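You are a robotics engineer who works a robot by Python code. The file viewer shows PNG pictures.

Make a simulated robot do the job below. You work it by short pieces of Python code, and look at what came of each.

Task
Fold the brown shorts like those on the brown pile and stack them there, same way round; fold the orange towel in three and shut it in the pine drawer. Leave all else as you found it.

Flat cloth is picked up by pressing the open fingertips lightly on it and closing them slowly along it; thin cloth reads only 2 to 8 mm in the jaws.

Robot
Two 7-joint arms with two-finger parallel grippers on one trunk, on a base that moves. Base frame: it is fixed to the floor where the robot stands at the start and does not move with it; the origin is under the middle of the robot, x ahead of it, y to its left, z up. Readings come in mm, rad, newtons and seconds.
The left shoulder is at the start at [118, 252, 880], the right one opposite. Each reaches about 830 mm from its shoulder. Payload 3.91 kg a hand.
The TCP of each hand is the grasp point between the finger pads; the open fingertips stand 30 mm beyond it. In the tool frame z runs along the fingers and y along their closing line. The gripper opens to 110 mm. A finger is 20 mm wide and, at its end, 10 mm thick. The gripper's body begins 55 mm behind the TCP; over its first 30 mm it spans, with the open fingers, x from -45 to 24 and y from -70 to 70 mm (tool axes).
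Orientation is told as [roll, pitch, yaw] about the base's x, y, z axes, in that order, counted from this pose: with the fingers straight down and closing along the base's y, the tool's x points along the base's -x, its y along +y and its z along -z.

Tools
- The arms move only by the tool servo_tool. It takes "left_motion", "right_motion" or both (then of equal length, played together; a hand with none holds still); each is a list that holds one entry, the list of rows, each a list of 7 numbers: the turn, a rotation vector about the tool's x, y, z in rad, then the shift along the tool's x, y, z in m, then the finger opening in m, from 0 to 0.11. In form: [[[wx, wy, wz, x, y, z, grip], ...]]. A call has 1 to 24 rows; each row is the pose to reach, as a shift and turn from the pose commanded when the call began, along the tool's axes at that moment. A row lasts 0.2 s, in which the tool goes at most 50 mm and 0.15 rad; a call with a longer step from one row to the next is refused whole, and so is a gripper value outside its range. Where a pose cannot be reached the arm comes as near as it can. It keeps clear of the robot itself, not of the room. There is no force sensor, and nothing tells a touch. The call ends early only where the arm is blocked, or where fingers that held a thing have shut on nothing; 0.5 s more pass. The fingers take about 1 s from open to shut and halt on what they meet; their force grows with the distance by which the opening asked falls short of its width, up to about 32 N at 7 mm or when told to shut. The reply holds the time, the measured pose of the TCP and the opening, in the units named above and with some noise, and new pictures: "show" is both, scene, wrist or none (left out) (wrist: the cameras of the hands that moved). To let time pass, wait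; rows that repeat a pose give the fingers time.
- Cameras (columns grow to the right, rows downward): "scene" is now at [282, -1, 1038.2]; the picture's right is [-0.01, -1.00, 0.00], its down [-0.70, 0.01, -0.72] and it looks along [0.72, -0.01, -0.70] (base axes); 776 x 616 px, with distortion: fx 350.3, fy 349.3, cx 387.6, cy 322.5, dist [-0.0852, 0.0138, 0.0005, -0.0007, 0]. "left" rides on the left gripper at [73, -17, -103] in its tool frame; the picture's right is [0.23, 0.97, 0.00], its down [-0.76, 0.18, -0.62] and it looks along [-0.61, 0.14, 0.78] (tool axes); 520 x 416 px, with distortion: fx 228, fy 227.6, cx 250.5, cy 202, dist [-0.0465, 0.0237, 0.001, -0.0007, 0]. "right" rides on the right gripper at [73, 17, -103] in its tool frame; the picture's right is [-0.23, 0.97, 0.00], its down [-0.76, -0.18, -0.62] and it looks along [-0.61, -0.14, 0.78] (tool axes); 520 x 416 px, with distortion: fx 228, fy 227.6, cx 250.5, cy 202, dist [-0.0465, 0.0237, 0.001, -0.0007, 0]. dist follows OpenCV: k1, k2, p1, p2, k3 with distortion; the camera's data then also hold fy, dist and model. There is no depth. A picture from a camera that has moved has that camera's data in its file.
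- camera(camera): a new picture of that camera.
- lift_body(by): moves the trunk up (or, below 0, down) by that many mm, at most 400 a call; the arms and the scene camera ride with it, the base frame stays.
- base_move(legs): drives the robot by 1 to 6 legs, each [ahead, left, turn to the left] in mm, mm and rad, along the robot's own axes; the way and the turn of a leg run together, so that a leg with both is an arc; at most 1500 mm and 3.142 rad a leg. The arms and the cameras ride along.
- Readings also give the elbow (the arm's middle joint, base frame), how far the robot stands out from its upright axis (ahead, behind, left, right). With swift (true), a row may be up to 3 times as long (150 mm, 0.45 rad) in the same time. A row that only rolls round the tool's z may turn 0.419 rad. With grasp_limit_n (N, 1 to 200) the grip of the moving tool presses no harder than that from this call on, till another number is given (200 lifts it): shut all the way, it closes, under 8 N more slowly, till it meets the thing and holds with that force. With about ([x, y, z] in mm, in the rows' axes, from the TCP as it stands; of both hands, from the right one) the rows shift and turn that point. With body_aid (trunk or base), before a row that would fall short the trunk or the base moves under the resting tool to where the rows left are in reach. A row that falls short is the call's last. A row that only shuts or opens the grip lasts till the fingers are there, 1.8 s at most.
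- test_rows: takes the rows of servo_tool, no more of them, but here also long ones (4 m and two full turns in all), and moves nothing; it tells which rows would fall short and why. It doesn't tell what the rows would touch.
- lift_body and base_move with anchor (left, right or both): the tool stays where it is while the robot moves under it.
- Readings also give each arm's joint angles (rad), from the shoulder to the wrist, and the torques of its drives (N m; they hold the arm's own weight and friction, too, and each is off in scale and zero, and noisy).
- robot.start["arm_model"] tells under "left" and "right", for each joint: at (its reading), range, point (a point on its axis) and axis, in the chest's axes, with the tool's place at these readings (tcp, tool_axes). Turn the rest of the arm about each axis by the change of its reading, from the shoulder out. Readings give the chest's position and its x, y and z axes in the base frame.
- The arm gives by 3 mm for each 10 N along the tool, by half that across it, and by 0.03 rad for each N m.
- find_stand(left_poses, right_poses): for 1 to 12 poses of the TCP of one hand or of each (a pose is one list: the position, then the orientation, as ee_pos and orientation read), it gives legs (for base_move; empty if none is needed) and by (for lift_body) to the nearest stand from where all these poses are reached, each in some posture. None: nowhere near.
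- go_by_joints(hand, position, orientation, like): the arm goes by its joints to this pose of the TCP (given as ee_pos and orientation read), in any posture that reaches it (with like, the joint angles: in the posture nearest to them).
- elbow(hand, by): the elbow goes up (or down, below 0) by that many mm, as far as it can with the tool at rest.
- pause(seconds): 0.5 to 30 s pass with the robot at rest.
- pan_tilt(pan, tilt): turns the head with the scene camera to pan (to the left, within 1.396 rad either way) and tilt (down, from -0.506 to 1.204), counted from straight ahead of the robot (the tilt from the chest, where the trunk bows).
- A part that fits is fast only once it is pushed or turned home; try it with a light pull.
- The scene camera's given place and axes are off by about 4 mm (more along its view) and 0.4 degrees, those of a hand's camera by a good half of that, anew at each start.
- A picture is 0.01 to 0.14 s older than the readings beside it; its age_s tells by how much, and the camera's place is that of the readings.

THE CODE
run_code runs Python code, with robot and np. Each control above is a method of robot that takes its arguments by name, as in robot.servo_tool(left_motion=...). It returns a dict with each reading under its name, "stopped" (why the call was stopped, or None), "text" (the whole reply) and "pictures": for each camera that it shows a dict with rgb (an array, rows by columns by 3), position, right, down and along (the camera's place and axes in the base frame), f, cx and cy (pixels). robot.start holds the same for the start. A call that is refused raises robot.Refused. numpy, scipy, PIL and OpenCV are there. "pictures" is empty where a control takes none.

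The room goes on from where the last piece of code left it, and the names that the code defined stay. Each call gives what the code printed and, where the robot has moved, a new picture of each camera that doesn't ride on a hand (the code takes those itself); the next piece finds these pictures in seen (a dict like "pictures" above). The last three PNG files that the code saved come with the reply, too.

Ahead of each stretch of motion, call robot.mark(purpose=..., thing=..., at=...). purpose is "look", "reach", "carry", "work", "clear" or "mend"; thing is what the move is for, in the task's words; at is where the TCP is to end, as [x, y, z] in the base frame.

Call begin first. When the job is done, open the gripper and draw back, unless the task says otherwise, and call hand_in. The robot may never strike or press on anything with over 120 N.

Request:
begin()

```text
The code runs in /workdir/runs/start0.
time_s: 0.0
left_ee_pos: [551.4, 252.4, 887.6]
left_orientation: [0.007, -0.007, 0.0]
left_grip_width: 109.9
left_joint angles: [2.78, 0.791, -1.628, 1.665, 1.923, -1.813, 0.908]
left_joint torques: [16.21, -2.91, 7.61, -3.43, -0.02, -0.22, 0.0]
left_elbow: [345.9, 467.1, 993.9]
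right_ee_pos: [563.1, -221.4, 937.6]
right_orientation: [0.005, 0.007, -0.002]
right_grip_width: 109.9
right_joint angles: [2.81, 0.653, -1.562, 1.489, 1.965, -1.906, 0.908]
right_joint torques: [16.06, -2.28, 7.21, -2.85, -0.12, -0.08, -0.09]
right_elbow: [366.0, -430.0, 1015.9]
trunk travel left (down, up): [-144.0, 370.0]
robot x, y, heading: [1.5, -2.6, 0.001]
stands out: [620.0, 320.0, 540.0, 500.0]
chest position: [103.1, -0.0, 893.2]
chest axes: [[0.7395, 0.0, -0.6732], [0.0, 1.0, 0.0], [0.6732, 0.0, 0.7395]]
head pan, tilt: [-0.01, 0.77]
at 0 s; pictures: scene
```

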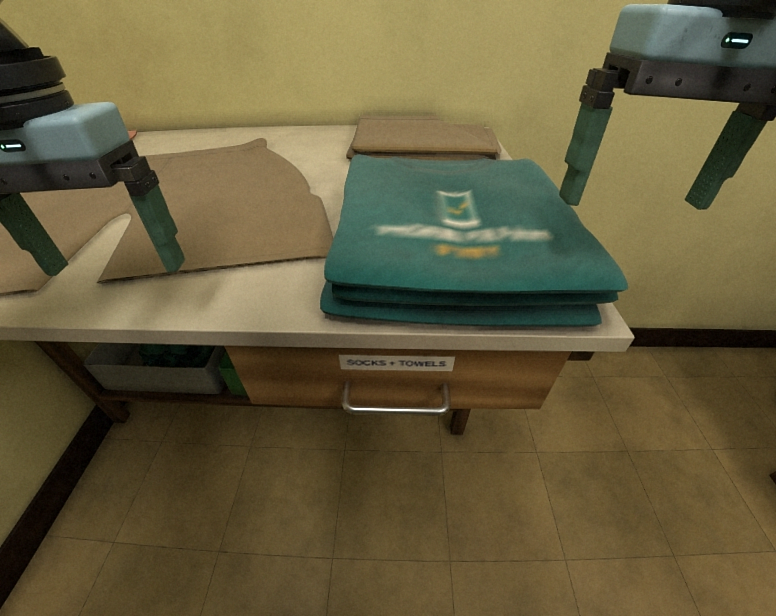

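```python
import numpy as np, cv2
from PIL import Image
print(robot.start.keys())
for k,v in robot.start.items():
    if k not in('pictures',): print(k, v)
print({k:{kk:vv for kk,vv in v.items() if kk!='rgb'} for k,v in robot.start['pictures'].items()})
for c in ['left','right']:
    r=robot.camera(camera=c)
    p=r['pictures'][c]
    Image.fromarray(p['rgb']).resize((1040,832)).save(c+'.png')
    print({kk:vv for kk,vv in p.items() if kk!='rgb'})
print([m for m in dir(robot) if not m.startswith('_')])
```

```text
dict_keys(['stopped', 'text', 'time_s', 'left_ee_pos', 'left_orientation', 'left_grip_width', 'left_joint angles', 'left_joint torques', 'left_elbow', 'right_ee_pos', 'right_orientation', 'right_grip_width', 'right_joint angles', 'right_joint torques', 'right_elbow', 'trunk travel left (down, up)', 'robot x, y, heading', 'stands out', 'chest position', 'chest axes', 'head pan, tilt', 'pictures', 'arm_model'])
stopped None
text time_s: 0.0
left_ee_pos: [551.4, 252.4, 887.6]
left_orientation: [0.007, -0.007, 0.0]
left_grip_width: 109.9
left_joint angles: [2.78, 0.791, -1.628, 1.665, 1.923, -1.813, 0.908]
left_joint torques: [16.21, -2.91, 7.61, -3.43, -0.02, -0.22, 0.0]
left_elbow: [345.9, 467.1, 993.9]
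right_ee_pos: [563.1, -221.4, 937.6]
right_orientation: [0.005, 0.007, -0.002]
right_grip_width: 109.9
right_joint angles: [2.81, 0.653, -1.562, 1.489, 1.965, -1.906, 0.908]
right_joint torques: [16.06, -2.28, 7.21, -2.85, -0.12, -0.08, -0.09]
right_elbow: [366.0, -430.0, 1015.9]
trunk travel left (down, up): [-144.0, 370.0]
robot x, y, heading: [1.5, -2.6, 0.001]
stands out: [620.0, 320.0, 540.0, 500.0]
chest position: [103.1, -0.0, 893.2]
chest axes: [[0.7395, 0.0, -0.6732], [0.0, 1.0, 0.0], [0.6732, 0.0, 0.7395]]
head pan, tilt: [-0.01, 0.77]
time_s 0.0
left_ee_pos [551.4, 252.4, 887.6]
left_orientation [0.007, -0.007, 0.0]
left_grip_width 109.9
left_joint angles [2.78, 0.791, -1.628, 1.665, 1.923, -1.813, 0.908]
left_joint torques [16.21, -2.91, 7.61, -3.43, -0.02, -0.22, 0.0]
left_elbow [345.9, 467.1, 993.9]
right_ee_pos [563.1, -221.4, 937.6]
right_orientation [0.005, 0.007, -0.002]
right_grip_width 109.9
right_joint angles [2.81, 0.653, -1.562, 1.489, 1.965, -1.906, 0.908]
right_joint torques [16.06, -2.28, 7.21, -2.85, -0.12, -0.08, -0.09]
right_elbow [366.0, -430.0, 1015.9]
trunk travel left (down, up) [-144.0, 370.0]
robot x, y, heading [1.5, -2.6, 0.001]
stands out [620.0, 320.0, 540.0, 500.0]
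chest position [103.1, -0.0, 893.2]
chest axes [[0.7395, 0.0, -0.6732], [0.0, 1.0, 0.0], [0.6732, 0.0, 0.7395]]
head pan, tilt [-0.01, 0.77]
arm_model {'left': {'at': [2.78066, 0.78994, -1.62926, 1.66522, 1.92283, -1.81252, 0.90792], 'range': [[-1.15192, 2.96706], [-0.40143, 2.56563], [-2.56563, 2.56563], [0.03491, 2.51327], [-2.86234, 2.86234], [-2.00713, 2.00713], [-3.00197, 3.00197]], 'point': [[20.0, 182.0, 0.0], [20.0, 252.0, 0.0], [44.8, 322.9, 65.7], [111.9, 467.3, 238.4], [147.7, 411.2, 316.7], [206.3, 251.0, 437.4], [243.6, 251.4, 397.0]], 'axis': [[0.0, -1.0, 0.0], [-0.9356, 0.0, 0.3532], [-0.2486, -0.7103, -0.6585], [0.9193, 0.0411, -0.3914], [-0.2803, 0.7666, -0.5778], [-0.5763, -0.6157, -0.5373], [-0.6782, -0.0064, 0.7348]], 'slides': [False, False, False, False, False, False, False], 'tcp': [335.1, 252.3, 297.8], 'tool_axes': [[-0.7348, -0.0005, -0.6782], [-0.0047, 1.0, 0.0044], [0.6782, 0.0064, -0.7348]]}, 'right': {'at': [2.81033, 0.6531, -1.56172, 1.48911, 1.96611, -1.9066, 0.90809], 'range': [[-1.15192, 2.96706], [-0.40143, 2.56563], [-2.56563, 2.56563], [0.03491, 2.51327], [-2.86234, 2.86234], [-2.00713, 2.00713], [-3.00197, 3.00197]], 'point': [[20.0, -182.0, 0.0], [20.0, -252.0, 0.0], [45.8, -312.7, 75.0], [111.7, -430.4, 267.3], [139.5, -377.6, 350.9], [183.3, -222.5, 483.9], [220.0, -222.3, 443.0]], 'axis': [[0.0, -1.0, 0.0], [0.9456, 0.0, -0.3253], [0.2584, -0.6076, 0.751], [-0.9474, -0.0072, 0.3201], [0.2095, 0.742, 0.6368], [0.5882, -0.6159, 0.5241], [0.6684, 0.0054, -0.7438]], 'slides': [False, False, False, False, False, False, False], 'tcp': [310.3, -221.5, 342.6], 'tool_axes': [[-0.7438, 0.0009, -0.6684], [-0.0029, 1.0, 0.0046], [0.6684, 0.0054, -0.7438]]}}
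{'scene': {'position': array([ 2.8200e+02, -1.0000e+00,  1.0382e+03]), 'right': array([-0.0113, -0.9999,  0.    ]), 'down': array([-0.6953,  0.0078, -0.7187]), 'along': array([ 0.7186, -0.0081, -0.6953]), 'f': 350.3, 'cx': 387.6, 'cy': 322.5, 'fy': 349.3, 'dist': array([-0.0852,  0.0138,  0.0005, -0.0007,  0.    ]), 'model': 'radial', 'age_s': 0.042}, 'right': {'position': array([ 490.7, -205.3, 1040.4]), 'right': array([0.2288, 0.9734, 0.0037]), 'down': array([ 0.7653, -0.1822,  0.6174]), 'along': array([ 0.6016, -0.1385, -0.7867]), 'f': 228.0, 'cx': 250.5, 'cy': 202.0, 'fy': 227.6, 'dist': array([-0.0465,  0.0237,  0.001 , -0.0007,  0.    ]), 'model': 'radial', 'age_s': 0.017}, 'left': {'position': array([477.7, 234.7, 990.4]), 'right': array([-0.2267,  0.9739,  0.0045]), 'down': array([0.7574, 0.1735, 0.6296]), 'along': array([ 0.6123,  0.1461, -0.7769]), 'f': 228.0, 'cx': 250.5, 'cy': 202.0, 'fy': 227.6, 'dist': array([-0.0465,  0.0237,  0.001 , -0.0007,  0.    ]), 'model': 'radial', 'age_s': 0.022}}
{'position': array([477.7, 234.7, 990.4]), 'right': array([-0.2267,  0.9739,  0.0045]), 'down': array([0.7574, 0.1735, 0.6296]), 'along': array([ 0.6123,  0.1461, -0.7769]), 'f': 228.0, 'cx': 250.5, 'cy': 202.0, 'fy': 227.6, 'dist': array([-0.0465,  0.0237,  0.001 , -0.0007,  0.    ]), 'model': 'radial', 'age_s': 0.022}
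{'position': array([ 490.7, -205.3, 1040.4]), 'right': array([0.2288, 0.9734, 0.0037]), 'down': array([ 0.7653, -0.1822,  0.6174]), 'along': array([ 0.6016, -0.1385, -0.7867]), 'f': 228.0, 'cx': 250.5, 'cy': 202.0, 'fy': 227.6, 'dist': array([-0.0465,  0.0237,  0.001 , -0.0007,  0.    ]), 'model': 'radial', 'age_s': 0.017}
['Refused', 'start']
at 0 s; pictures: left.png, right.png
```

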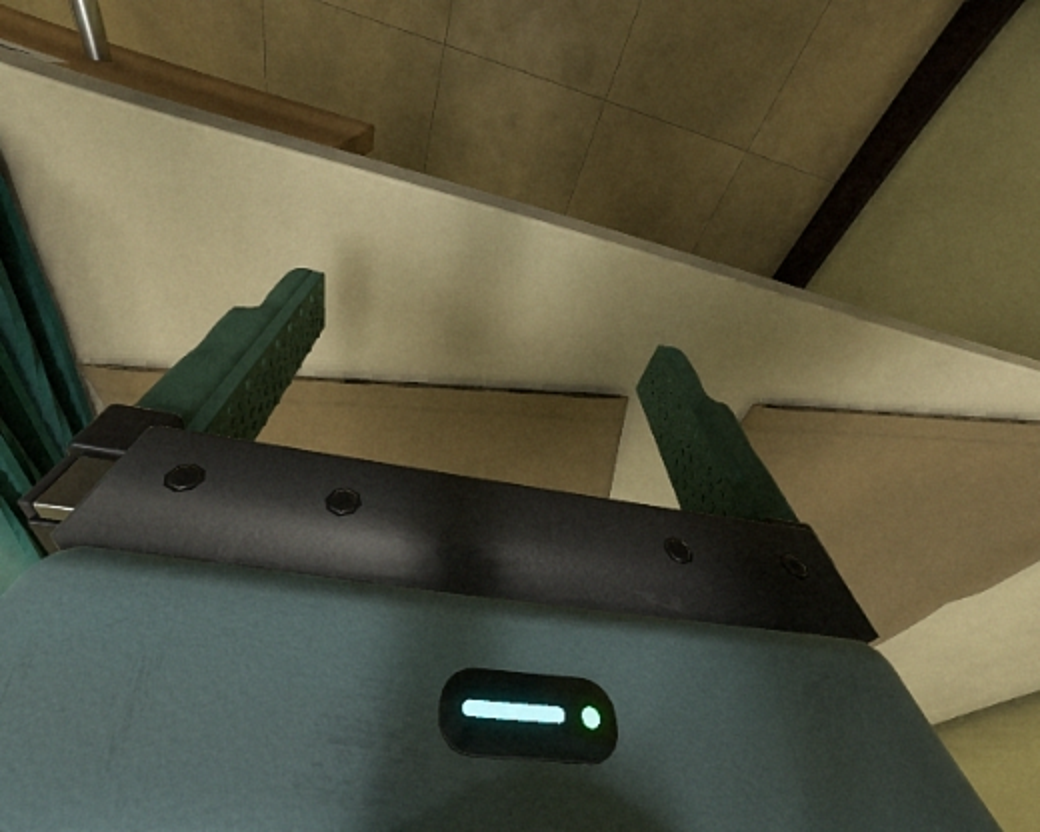

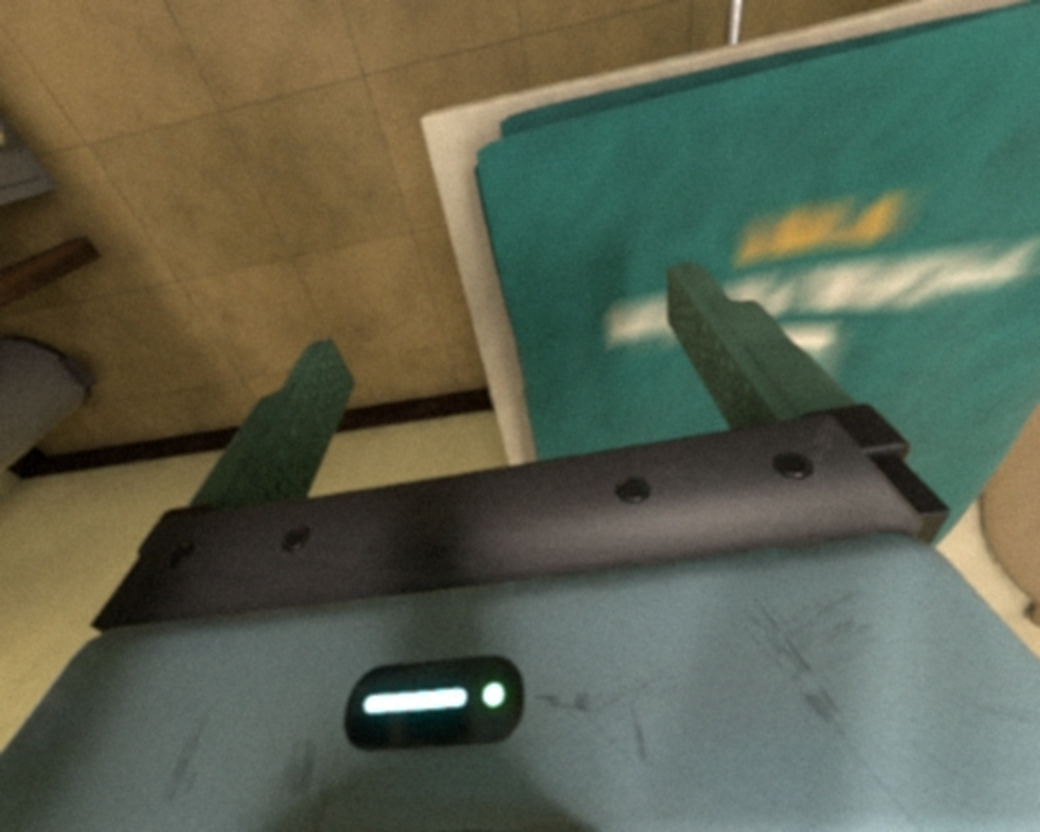

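```python
import pickle
PICS={}
def keep(name,p,scale=2):
    PICS[name]=p
    im=Image.fromarray(p['rgb'])
    im.resize((im.width*scale,im.height*scale),Image.BICUBIC).save(name+'.png')
def Kd(p):
    return np.array([[p['f'],0,p['cx']],[0,p['fy'],p['cy']],[0,0,1.]]),np.array(p['dist'],float)
def ray(p,u,v):
    K,d=Kd(p)
    x,y=cv2.undistortPointsIter(np.array([[[u,v]]],float),K,d,None,None,(3,50,1e-9))[0,0]
    r=x*np.array(p['right'])+y*np.array(p['down'])+np.array(p['along'])
    return np.array(p['position'],float),r/np.linalg.norm(r)
def onz(p,u,v,z):
    o,r=ray(p,u,v); return o+r*(z-o[2])/r[2]
def proj(p,P):
    P=np.atleast_2d(np.array(P,float))-np.array(p['position'])
    R=np.array([p['right'],p['down'],p['along']])
    K,d=Kd(p)
    return cv2.projectPoints(P@R.T,np.zeros(3),np.zeros(3),K,d)[0][:,0]
def tri(*obs):
    A=np.zeros((3,3));b=np.zeros(3);rs=[]
    for p,u,v in obs:
        o,r=ray(p,u,v);M=np.eye(3)-np.outer(r,r);A+=M;b+=M@o;rs.append((o,M))
    X=np.linalg.solve(A,b)
    return X,[round(float(np.linalg.norm(M@(X-o))),1) for o,M in rs]
np.set_printoptions(precision=3,suppress=True)
PICS['s0']=robot.start['pictures']['scene'];PICS['l0']=robot.start['pictures']['left'];PICS['r0']=robot.start['pictures']['right']
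keep('s0',PICS['s0'])
robot.mark(purpose='look',thing='brown shorts and orange towel',at=[551,252,888])
r=robot.pan_tilt(pan=0.6,tilt=0.65)
keep('s1',r['pictures']['scene'])
print(r['text'])
print({kk:vv for kk,vv in r['pictures']['scene'].items() if kk!='rgb'})
```

```text
time_s: 1.4
left_ee_pos: [551.4, 252.4, 887.6]
left_orientation: [0.007, -0.007, 0.0]
left_grip_width: 109.9
left_joint angles: [2.78, 0.791, -1.628, 1.665, 1.923, -1.813, 0.908]
left_joint torques: [16.12, -2.85, 7.29, -3.6, 0.01, -0.25, -0.04]
left_elbow: [345.9, 467.1, 993.9]
right_ee_pos: [563.1, -221.4, 937.6]
right_orientation: [0.005, 0.007, -0.002]
right_grip_width: 109.9
right_joint angles: [2.81, 0.653, -1.562, 1.489, 1.965, -1.906, 0.908]
right_joint torques: [16.01, -2.18, 7.2, -2.85, -0.12, -0.1, -0.09]
right_elbow: [366.0, -430.0, 1015.9]
trunk travel left (down, up): [-144.0, 370.0]
robot x, y, heading: [1.5, -2.6, 0.001]
stands out: [620.0, 320.0, 540.0, 500.0]
chest position: [103.1, -0.0, 893.2]
chest axes: [[0.7395, 0.0, -0.6731], [0.0, 1.0, 0.0], [0.6731, 0.0, 0.7395]]
head pan, tilt: [0.6, 0.651]
{'position': array([ 271.5,   49.6, 1048.3]), 'right': array([ 0.565, -0.825,  0.   ]), 'down': array([-0.5  , -0.343, -0.796]), 'along': array([ 0.656,  0.45 , -0.606]), 'f': 350.3, 'cx': 387.6, 'cy': 322.5, 'fy': 349.3, 'dist': array([-0.085,  0.014,  0.001, -0.001,  0.   ]), 'model': 'radial', 'age_s': 0.021}
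at 1 s; pictures: scene, s0.png, s1.png
```

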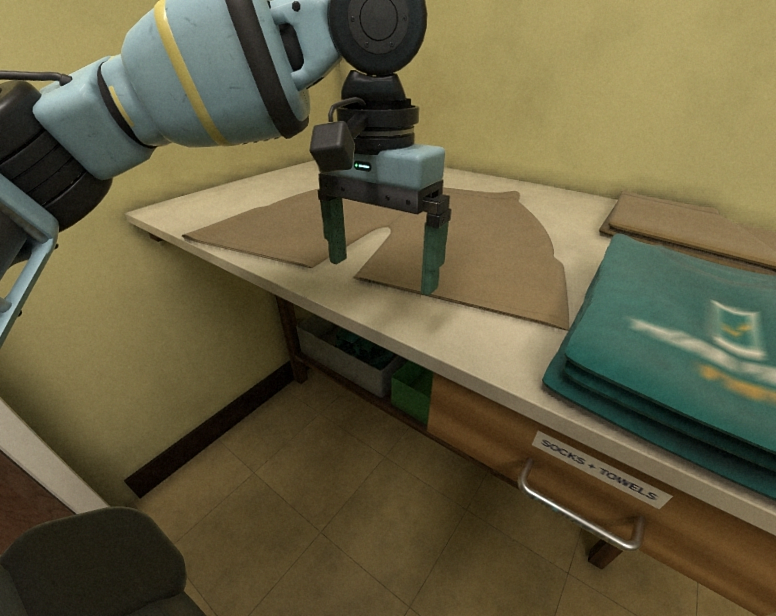

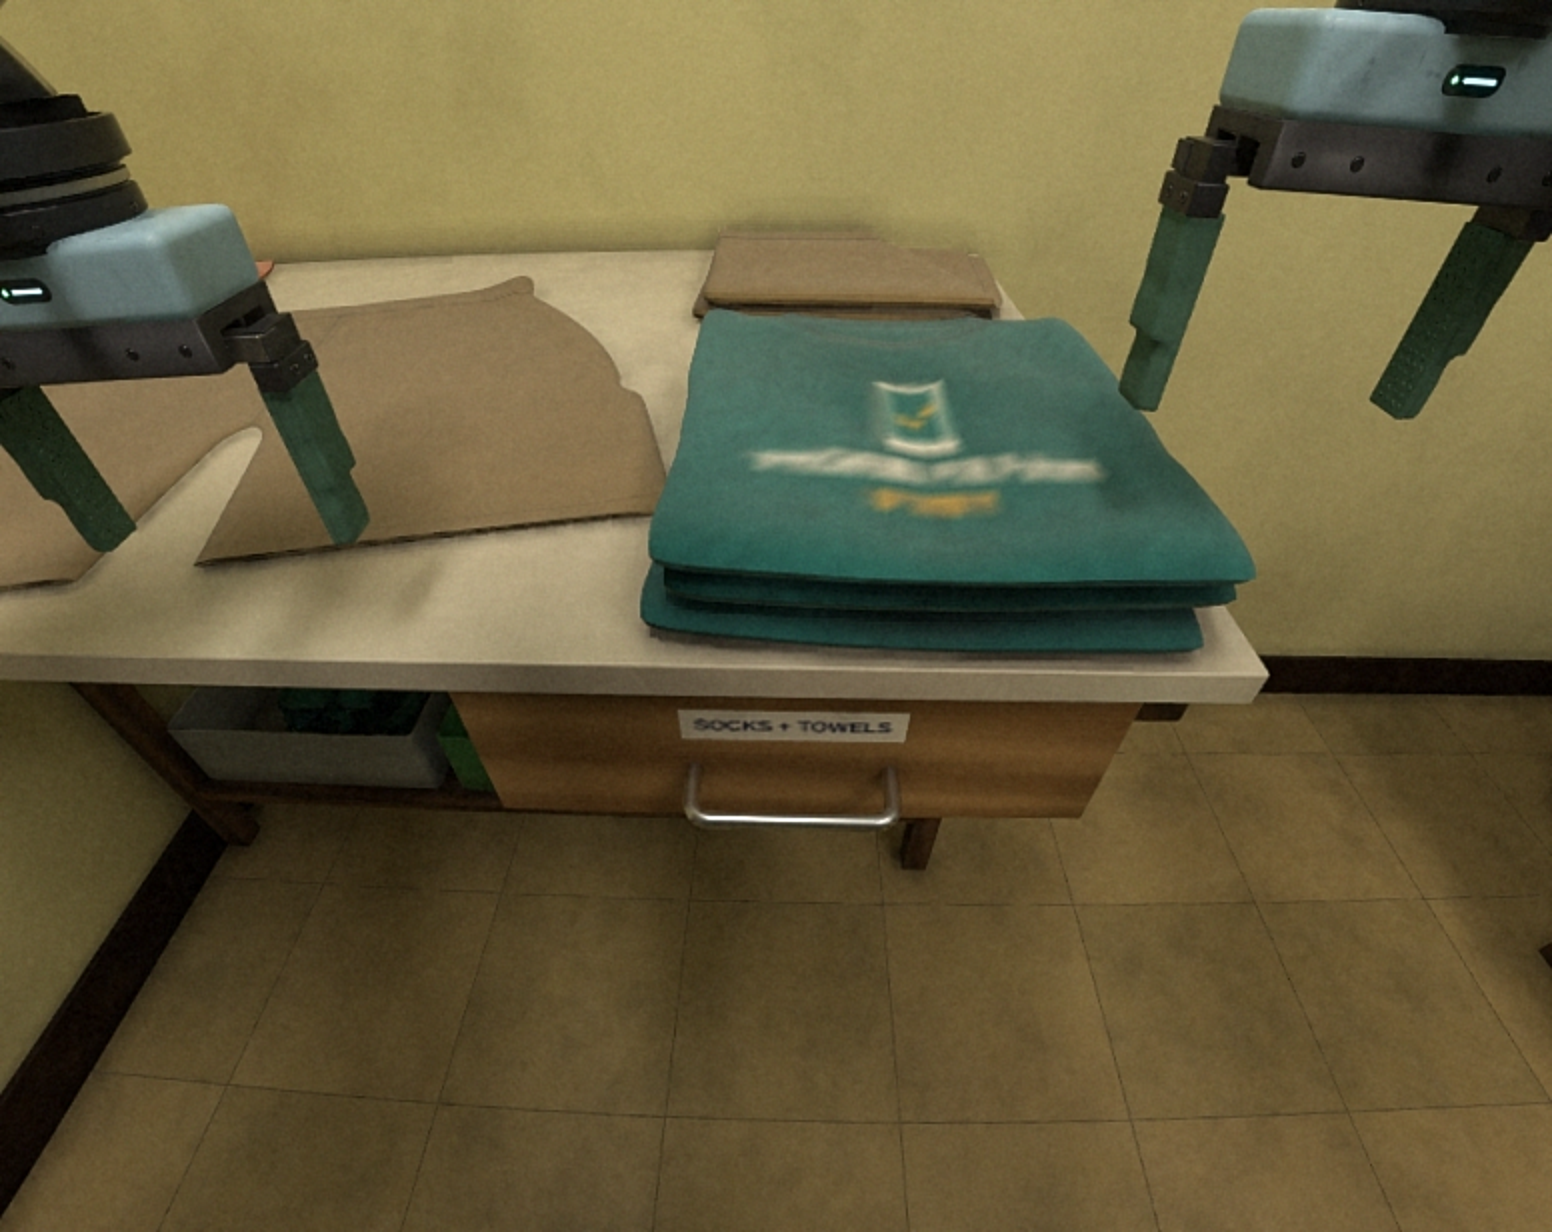

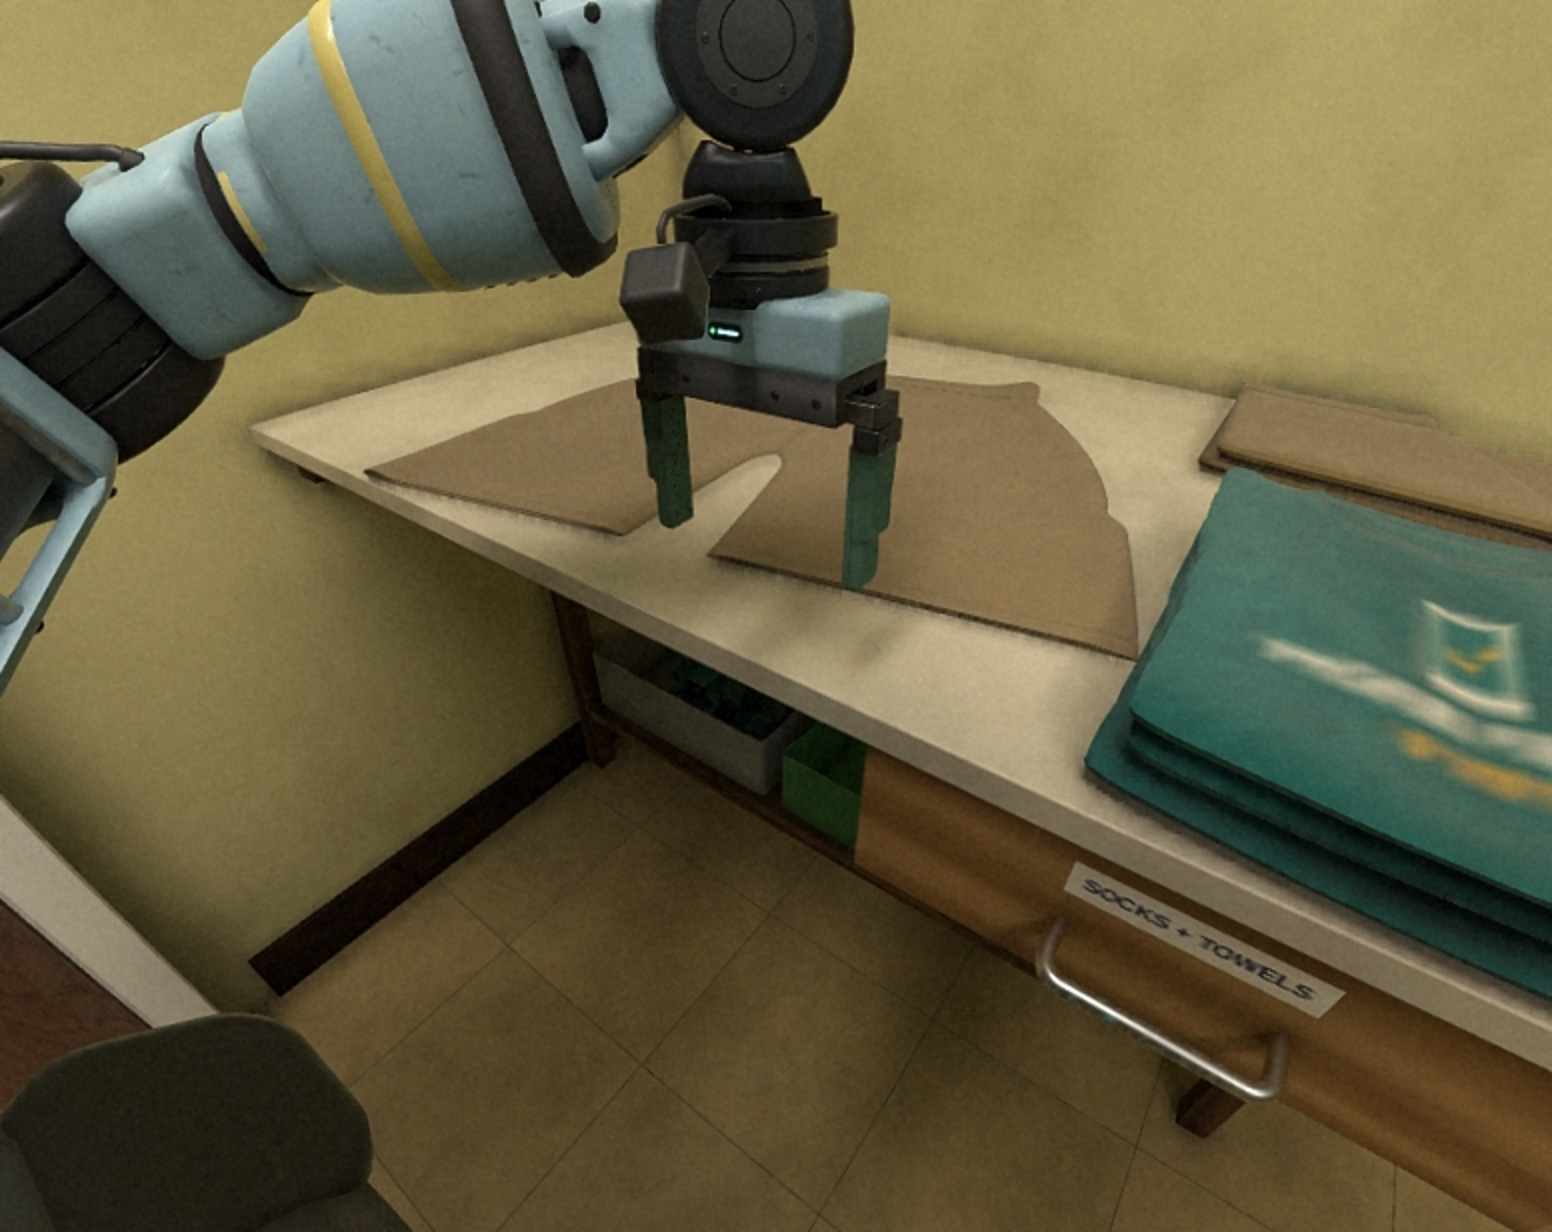

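```python
s0,s1,l0,r0=[PICS[k] for k in('s0','s1','l0','r0')]
def h(p,u,v,s=2): return (p,(u+.5)/s-.5,(v+.5)/s-.5)
print('shorts inner corner R leg',tri(h(s0,197,564),h(s1,710,553),h(l0,627,397)))
print('shorts inner corner L leg',tri(h(s0,75,580),h(s1,624,533),h(l0,754,405)))
print('table FR corner',tri(h(s0,1268,675),h(r0,422,118)))
print('teal top FR corner',tri(h(s0,1254,577),h(r0,477,155)))
print('drawer top left?')
for nm,a in [('handle left bend',[h(s0,692,818),h(s1,1045,970)]),('handle right bend',[h(s0,893,818),h(s1,1275,1090)]),('label TL',[h(s0,679,710),h(s1,1074,862)]),('label BR',[h(s0,906,742),h(s1,1326,1018)]),('drawer BL',[h(s0,503,808),h(s1,855,863)]),('pile FL',[h(s0,694,315),h(s1,1199,462)]),('pile top BL',[h(s0,721,235),h(s1,1244,388)])]:
    print(nm,tri(*a))
```

```text
shorts inner corner R leg (array([603.707, 335.16 , 800.97 ]), [4.0, 1.6, 3.3])
shorts inner corner L leg (array([594.306, 409.898, 798.356]), [5.3, 0.8, 5.1])
table FR corner (array([ 505.144, -244.772,  799.591]), [0.1, 0.1])
teal top FR corner (array([ 518.707, -220.127,  849.715]), [0.5, 0.5])
drawer top left?
handle left bend (array([464.184,  36.865, 749.518]), [1.2, 1.2])
handle right bend (array([459.452, -57.413, 755.966]), [1.6, 1.6])
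label TL (array([505.768,  43.667, 778.218]), [0.0, 0.0])
label BR (array([487.5  , -64.971, 776.146]), [0.9, 0.9])
drawer BL (array([497.254, 148.923, 705.231]), [0.2, 0.2])
pile FL (array([922.515,  63.848, 827.551]), [0.5, 0.5])
pile top BL (array([1155.475,   50.717,  838.88 ]), [0.6, 0.6])
at 1 s; pictures: none, as the robot has not moved
```

```python
robot.mark(purpose='look',thing='brown pile and orange towel',at=[551,252,1190])
r=robot.lift_body(by=330)
print(r['text'])
r=robot.pan_tilt(pan=0.25,tilt=0.75)
keep('s2',r['pictures']['scene'])
print({kk:vv for kk,vv in r['pictures']['scene'].items() if kk!='rgb'})
def top(p,z,x0=450,x1=1300,y0=-350,y1=1000,s=1.0,name='top.png',grid=True):
    xs=np.arange(x1,x0,-1/s);ys=np.arange(y1,y0,-1/s)
    Y,X=np.meshgrid(ys,xs)
    P=np.stack([X,Y,np.full_like(X,z)],-1).reshape(-1,3)-np.array(p['position'])
    C=P@np.array([p['right'],p['down'],p['along']]).T
    x=C[:,0]/C[:,2];y=C[:,1]/C[:,2];k1,k2,p1,p2,k3=p['dist'];r2=x*x+y*y
    f=1+k1*r2+k2*r2*r2
    u=(x*f+2*p1*x*y+p2*(r2+2*x*x))*p['f']+p['cx'];v=(y*f+p1*(r2+2*y*y)+2*p2*x*y)*p['fy']+p['cy']
    u[C[:,2]<=0]=-10
    im=cv2.remap(p['rgb'],u.reshape(X.shape).astype('f4'),v.reshape(X.shape).astype('f4'),cv2.INTER_CUBIC)
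    im=np.ascontiguousarray(im)
    if grid:
        st=100 if s<1.9 else 50
        for x in range(int(np.ceil(x0/st)*st),x1,st):
            for y in range(int(np.ceil(y0/st)*st),y1,st):
                cv2.drawMarker(im,(int((y1-y)*s),int((x1-x)*s)),(0,0,255),cv2.MARKER_CROSS,7,1)
            cv2.putText(im,str(x),(2,int((x1-x)*s)+4),0,0.45,(255,255,255),1)
        for y in range(int(np.ceil(y0/st)*st),y1,st):
            cv2.putText(im,str(y),(int((y1-y)*s)-14,12),0,0.45,(255,255,255),1)
    if name: Image.fromarray(im).save(name)
    return im
top(PICS['s2'],802);
```

```text
time_s: 6.1
left_ee_pos: [551.9, 252.1, 1216.7]
left_orientation: [0.005, -0.003, 0.002]
left_grip_width: 109.9
left_joint angles: [2.021, 0.585, -1.244, 1.279, 1.58, -2.009, 0.721]
left_joint torques: [20.2, -1.65, 7.5, -1.26, 0.06, -0.34, -0.06]
left_elbow: [323.0, 411.8, 1275.9]
right_ee_pos: [563.4, -221.5, 1265.4]
right_orientation: [0.005, 0.009, 0.0]
right_grip_width: 109.9
right_joint angles: [2.182, 0.454, -1.375, 1.07, 1.688, -2.005, 0.674]
right_joint torques: [19.59, -0.88, 6.55, -0.7, -0.1, -0.05, -0.06]
right_elbow: [329.1, -370.9, 1324.0]
trunk travel left (down, up): [-474.0, 40.0]
robot x, y, heading: [1.6, -2.6, 0.001]
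stands out: [620.0, 280.0, 490.0, 440.0]
chest position: [15.5, -0.0, 1225.0]
chest axes: [[0.9588, 0.0, -0.284], [0.0, 1.0, 0.0], [0.284, 0.0, 0.9588]]
head pan, tilt: [0.6, 0.651]
{'position': array([ 143.7,   20.7, 1404.2]), 'right': array([ 0.247, -0.969,  0.   ]), 'down': array([-0.662, -0.169, -0.731]), 'along': array([ 0.708,  0.181, -0.683]), 'f': 350.3, 'cx': 387.6, 'cy': 322.5, 'fy': 349.3, 'dist': array([-0.085,  0.014,  0.001, -0.001,  0.   ]), 'model': 'radial', 'age_s': 0.018}
at 7 s; pictures: scene, s2.png, top.png
```

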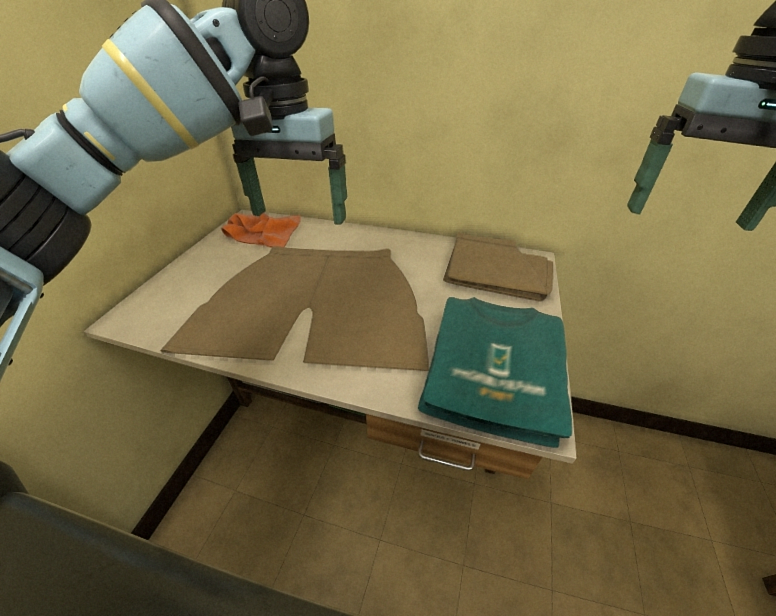

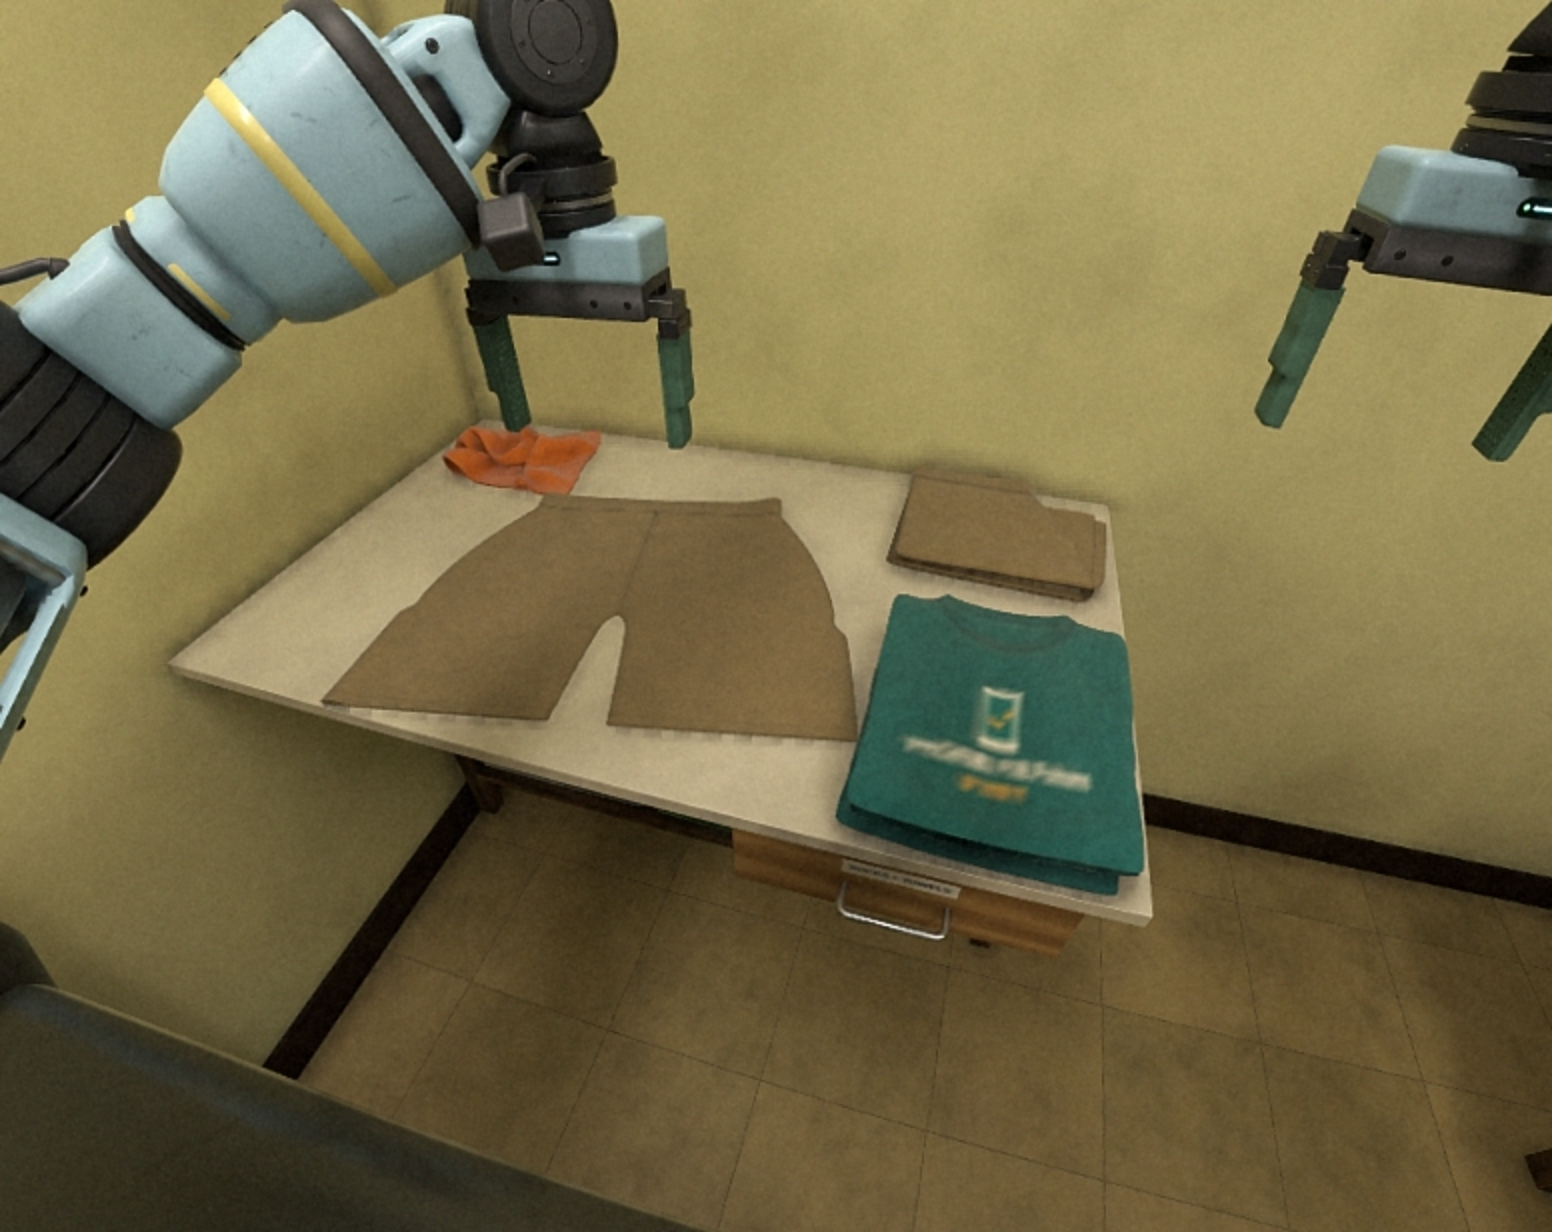

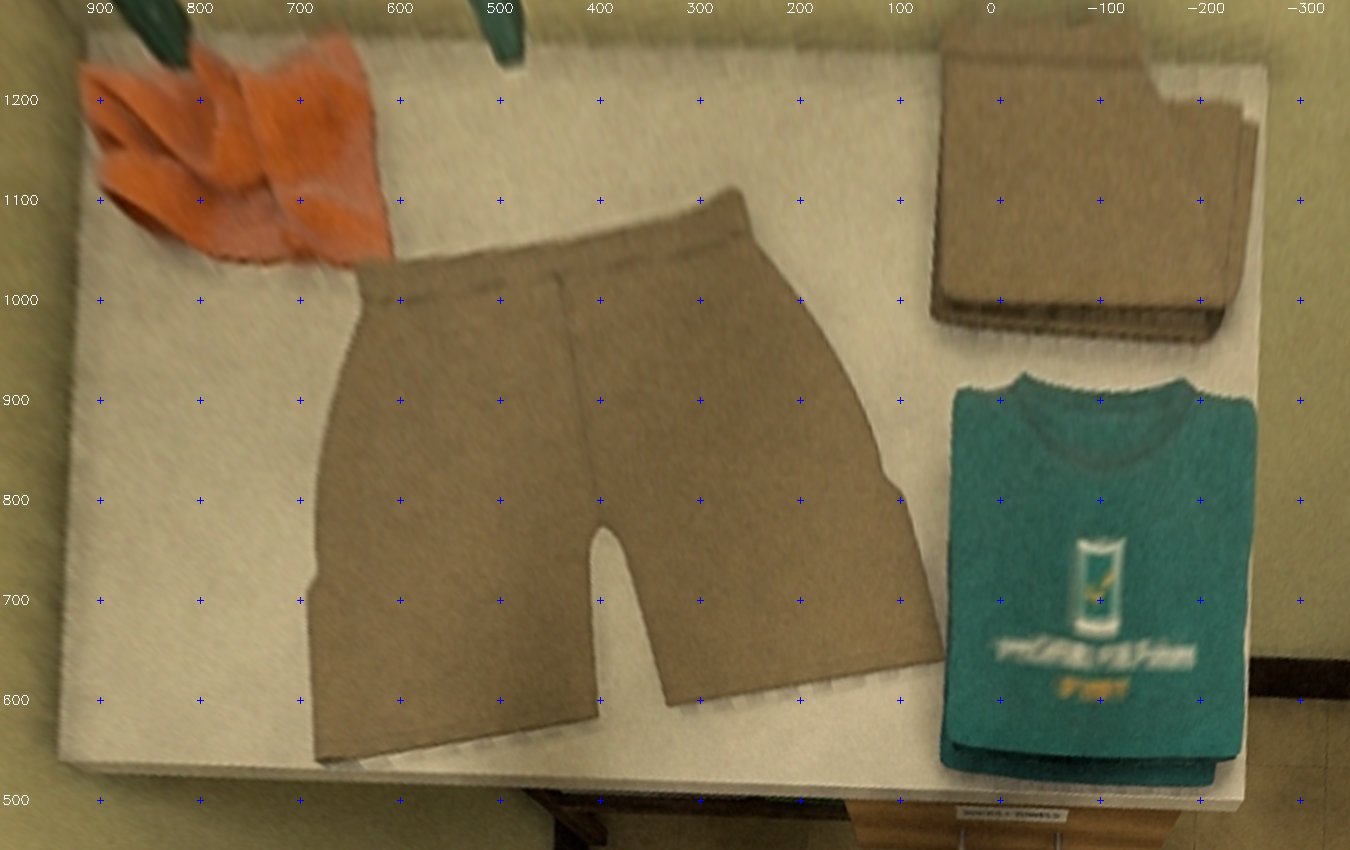

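```python
def avg(c='scene',n=6):
    ps=[robot.camera(camera=c)['pictures'][c] for i in range(n)]
    p=dict(ps[-1]);p['rgb']=np.mean([q['rgb'].astype(float) for q in ps],0).round().astype('u1');return p
def crop(p,u0,v0,u1,v1,s,name,stretch=True):
    a=p['rgb'][v0:v1,u0:u1].astype(float)
    if stretch:
        lo,hi=np.percentile(a,0.5),np.percentile(a,99.5);a=(a-lo)/(hi-lo)*255
    im=Image.fromarray(a.clip(0,255).astype('u1')).resize(((u1-u0)*s,(v1-v0)*s),Image.BICUBIC);im.save(name);return im
s2=PICS['s2']=avg(n=10)
crop(s2,430,220,570,315,10,'a.png')
crop(s0,335,105,515,170,8,'b.png')
crop(s2,205,195,320,260,10,'c.png')
print(robot.find_stand(left_poses=[[1180,30,1080,0,-0.8,0],[980,30,860,0,-0.3,0]],right_poses=[[1180,-200,1080,0,-0.8,0],[980,-200,860,0,-0.3,0]]))
print(robot.find_stand(left_poses=[[1060,640,830,0,0,0]]))
print(robot.find_stand(left_poses=[[1200,640,830,0,0,0]]))
print(robot.find_stand(left_poses=[[1200,640,830,0,-0.7,0]]))
```

```text
{'stopped': None, 'text': 'legs: [[450.0, -75.0, 0.0]]\nby: -100.0', 'legs': [[450.0, -75.0, 0.0]], 'by': -100.0, 'pictures': {}}
{'stopped': None, 'text': 'legs: [[450.0, 300.0, 0.0], [0.0, 0.0, -0.262]]\nby: -100.0', 'legs': [[450.0, 300.0, 0.0], [0.0, 0.0, -0.262]], 'by': -100.0, 'pictures': {}}
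{'stopped': None, 'text': 'legs: None\nby: None', 'legs': None, 'by': None, 'pictures': {}}
{'stopped': None, 'text': 'legs: [[450.0, 375.0, 0.0], [0.0, 0.0, -0.262]]\nby: -100.0', 'legs': [[450.0, 375.0, 0.0], [0.0, 0.0, -0.262]], 'by': -100.0, 'pictures': {}}
at 7 s; pictures: scene, a.png, b.png, c.png
```

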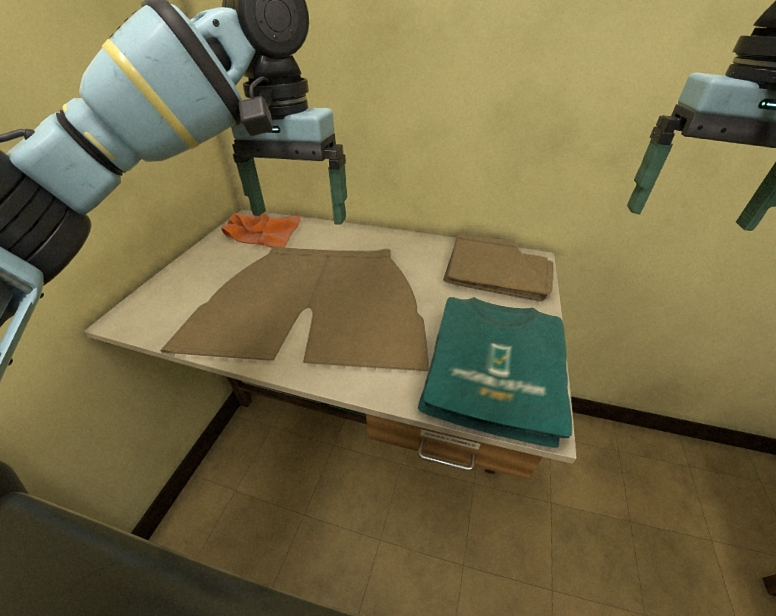

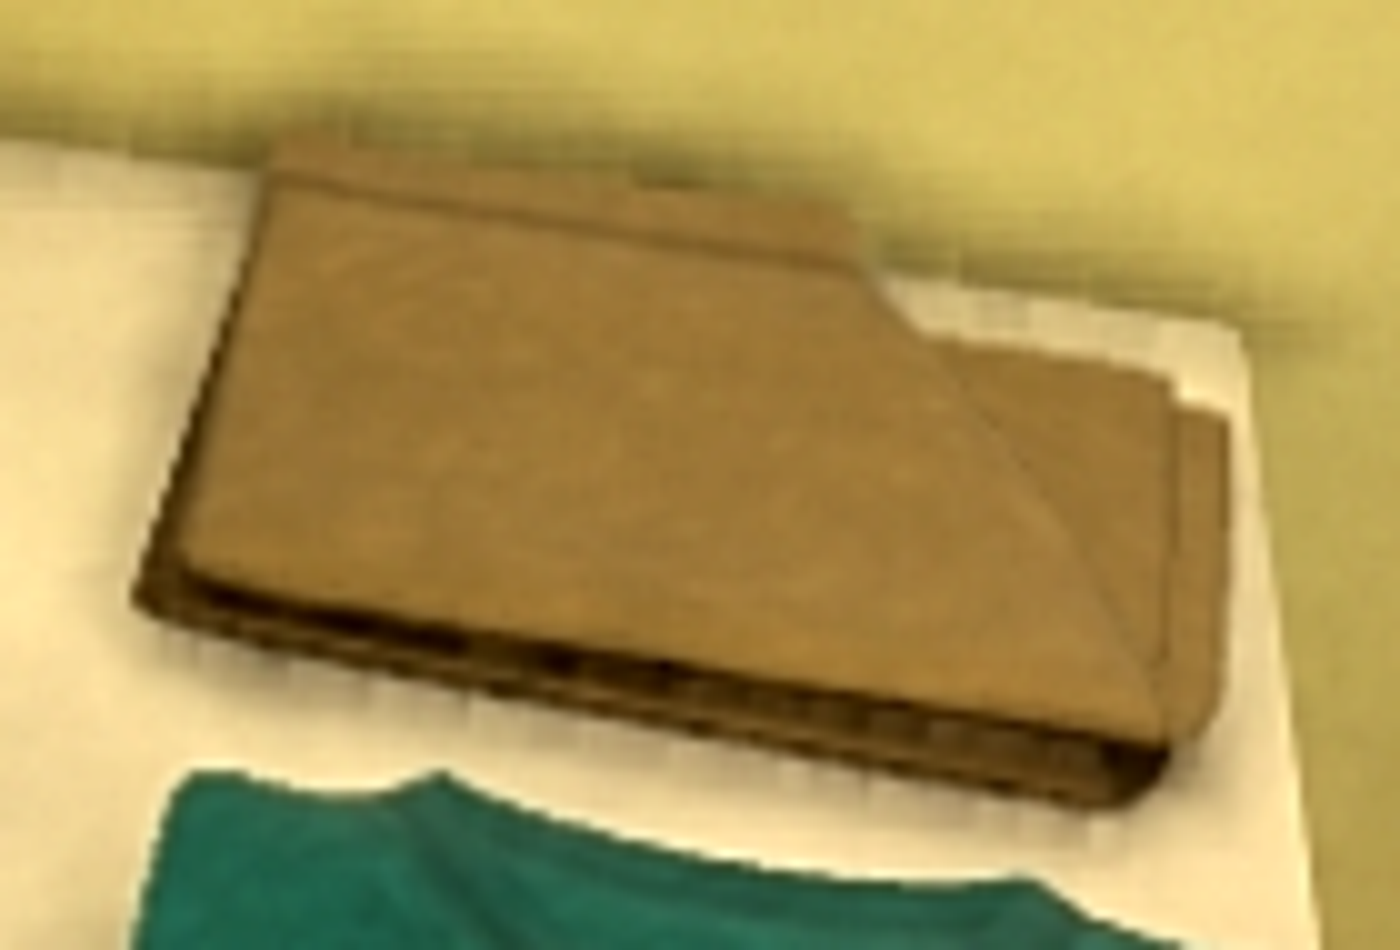

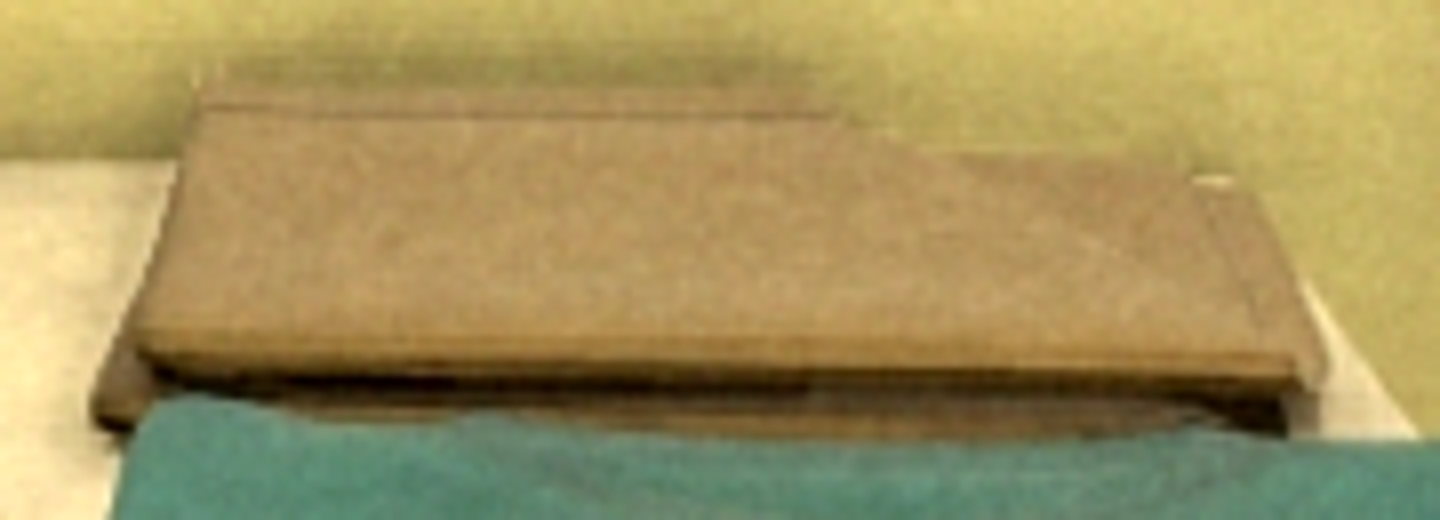

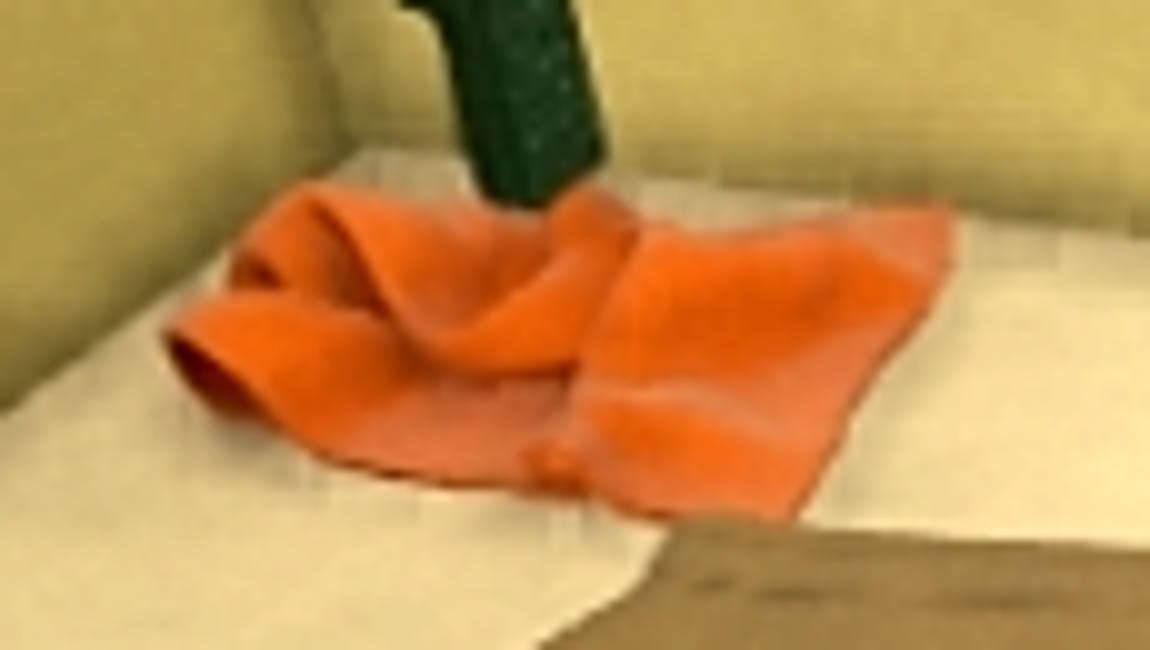

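```python
A=lambda u,v:(s2,430+(u+.5)/10-.5,220+(v+.5)/10-.5)
B=lambda u,v:(s0,335+(u+.5)/8-.5,105+(v+.5)/8-.5)
for nm,a,b in [('BL',(285,135),(205,88)),('seamL',(268,178),(200,105)),('seamR',(865,270),(835,118)),('FL',(178,555),(135,340)),('FR',(1168,738),(1295,360)),('hemR',(1172,378),(1190,153)),('low FL',(133,598),(92,410)),('low hemR',(1230,415),(1248,188))]:
    print(nm,tri(A(*a),B(*b)))
print('table BR',onz(*A(1240,325),800))
print('table FR',tri(h(s0,1268,675),h(s2,1153,915)))
print('table FL',tri(h(s1,249,428),h(s2,168,663)))
print('shorts R inner',tri(h(s0,197,564),h(s2,608,723)))
print('shorts L outer',tri(h(s1,364,471),h(s2,322,702)))
print('crotch',tri(h(s0,254,427),h(s1,770,454),h(s2,617,615)))
print('waist R',tri(h(s0,530,279),h(s1,1036,384),h(s2,779,499)))
print('handle L',tri(h(s0,692,818),h(s2,841,910)),'R',tri(h(s0,893,818),h(s2,943,934)))
print('drawer BL',tri(h(s0,503,808),h(s2,735,875)),'BR',tri(h(s0,1081,817),h(s2,1059,954)))
top(s2,802,x0=480,x1=1300,y0=0,y1=950,s=1.5,name='top.png');
top(s2,840,x0=880,x1=1300,y0=-320,y1=150,s=2.5,name='top2.png');
```

```text
BL (array([1230.703,   53.895,  826.334]), [1.1, 1.1])
seamL (array([1193.892,   54.854,  829.752]), [0.3, 0.3])
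seamR (array([1192.385, -135.54 ,  826.75 ]), [2.6, 2.6])
FL (array([971.806,  58.243, 829.643]), [0.5, 0.5])
FR (array([ 954.669, -211.382,  831.64 ]), [1.2, 1.2])
hemR (array([1147.213, -229.415,  829.62 ]), [0.8, 0.8])
low FL (array([969.165,  69.162, 814.479]), [0.6, 0.6])
low hemR (array([1145.649, -248.448,  820.855]), [1.8, 1.8])
table BR [1239.669 -268.811  800.   ]
table FR (array([ 505.145, -245.677,  798.8  ]), [0.7, 0.7])
table FL (array([546.421, 952.53 , 793.543]), [0.5, 0.5])
shorts R inner (array([592.613, 329.236, 807.151]), [0.0, 0.0])
shorts L outer (array([536.206, 676.328, 806.943]), [1.5, 1.5])
crotch (array([772.56 , 397.949, 803.37 ]), [1.2, 1.1, 0.3])
waist R (array([1086.128,  254.9  ,  816.753]), [1.3, 1.6, 0.8])
handle L (array([480.135,  38.967, 723.684]), [1.5, 1.5]) R (array([491.718, -68.872, 700.696]), [0.4, 0.4])
drawer BL (array([520.015, 164.761, 669.797]), [0.1, 0.1]) BR (array([ 525.609, -204.816,  643.02 ]), [0.2, 0.2])
at 7 s; pictures: top.png, top2.png
```

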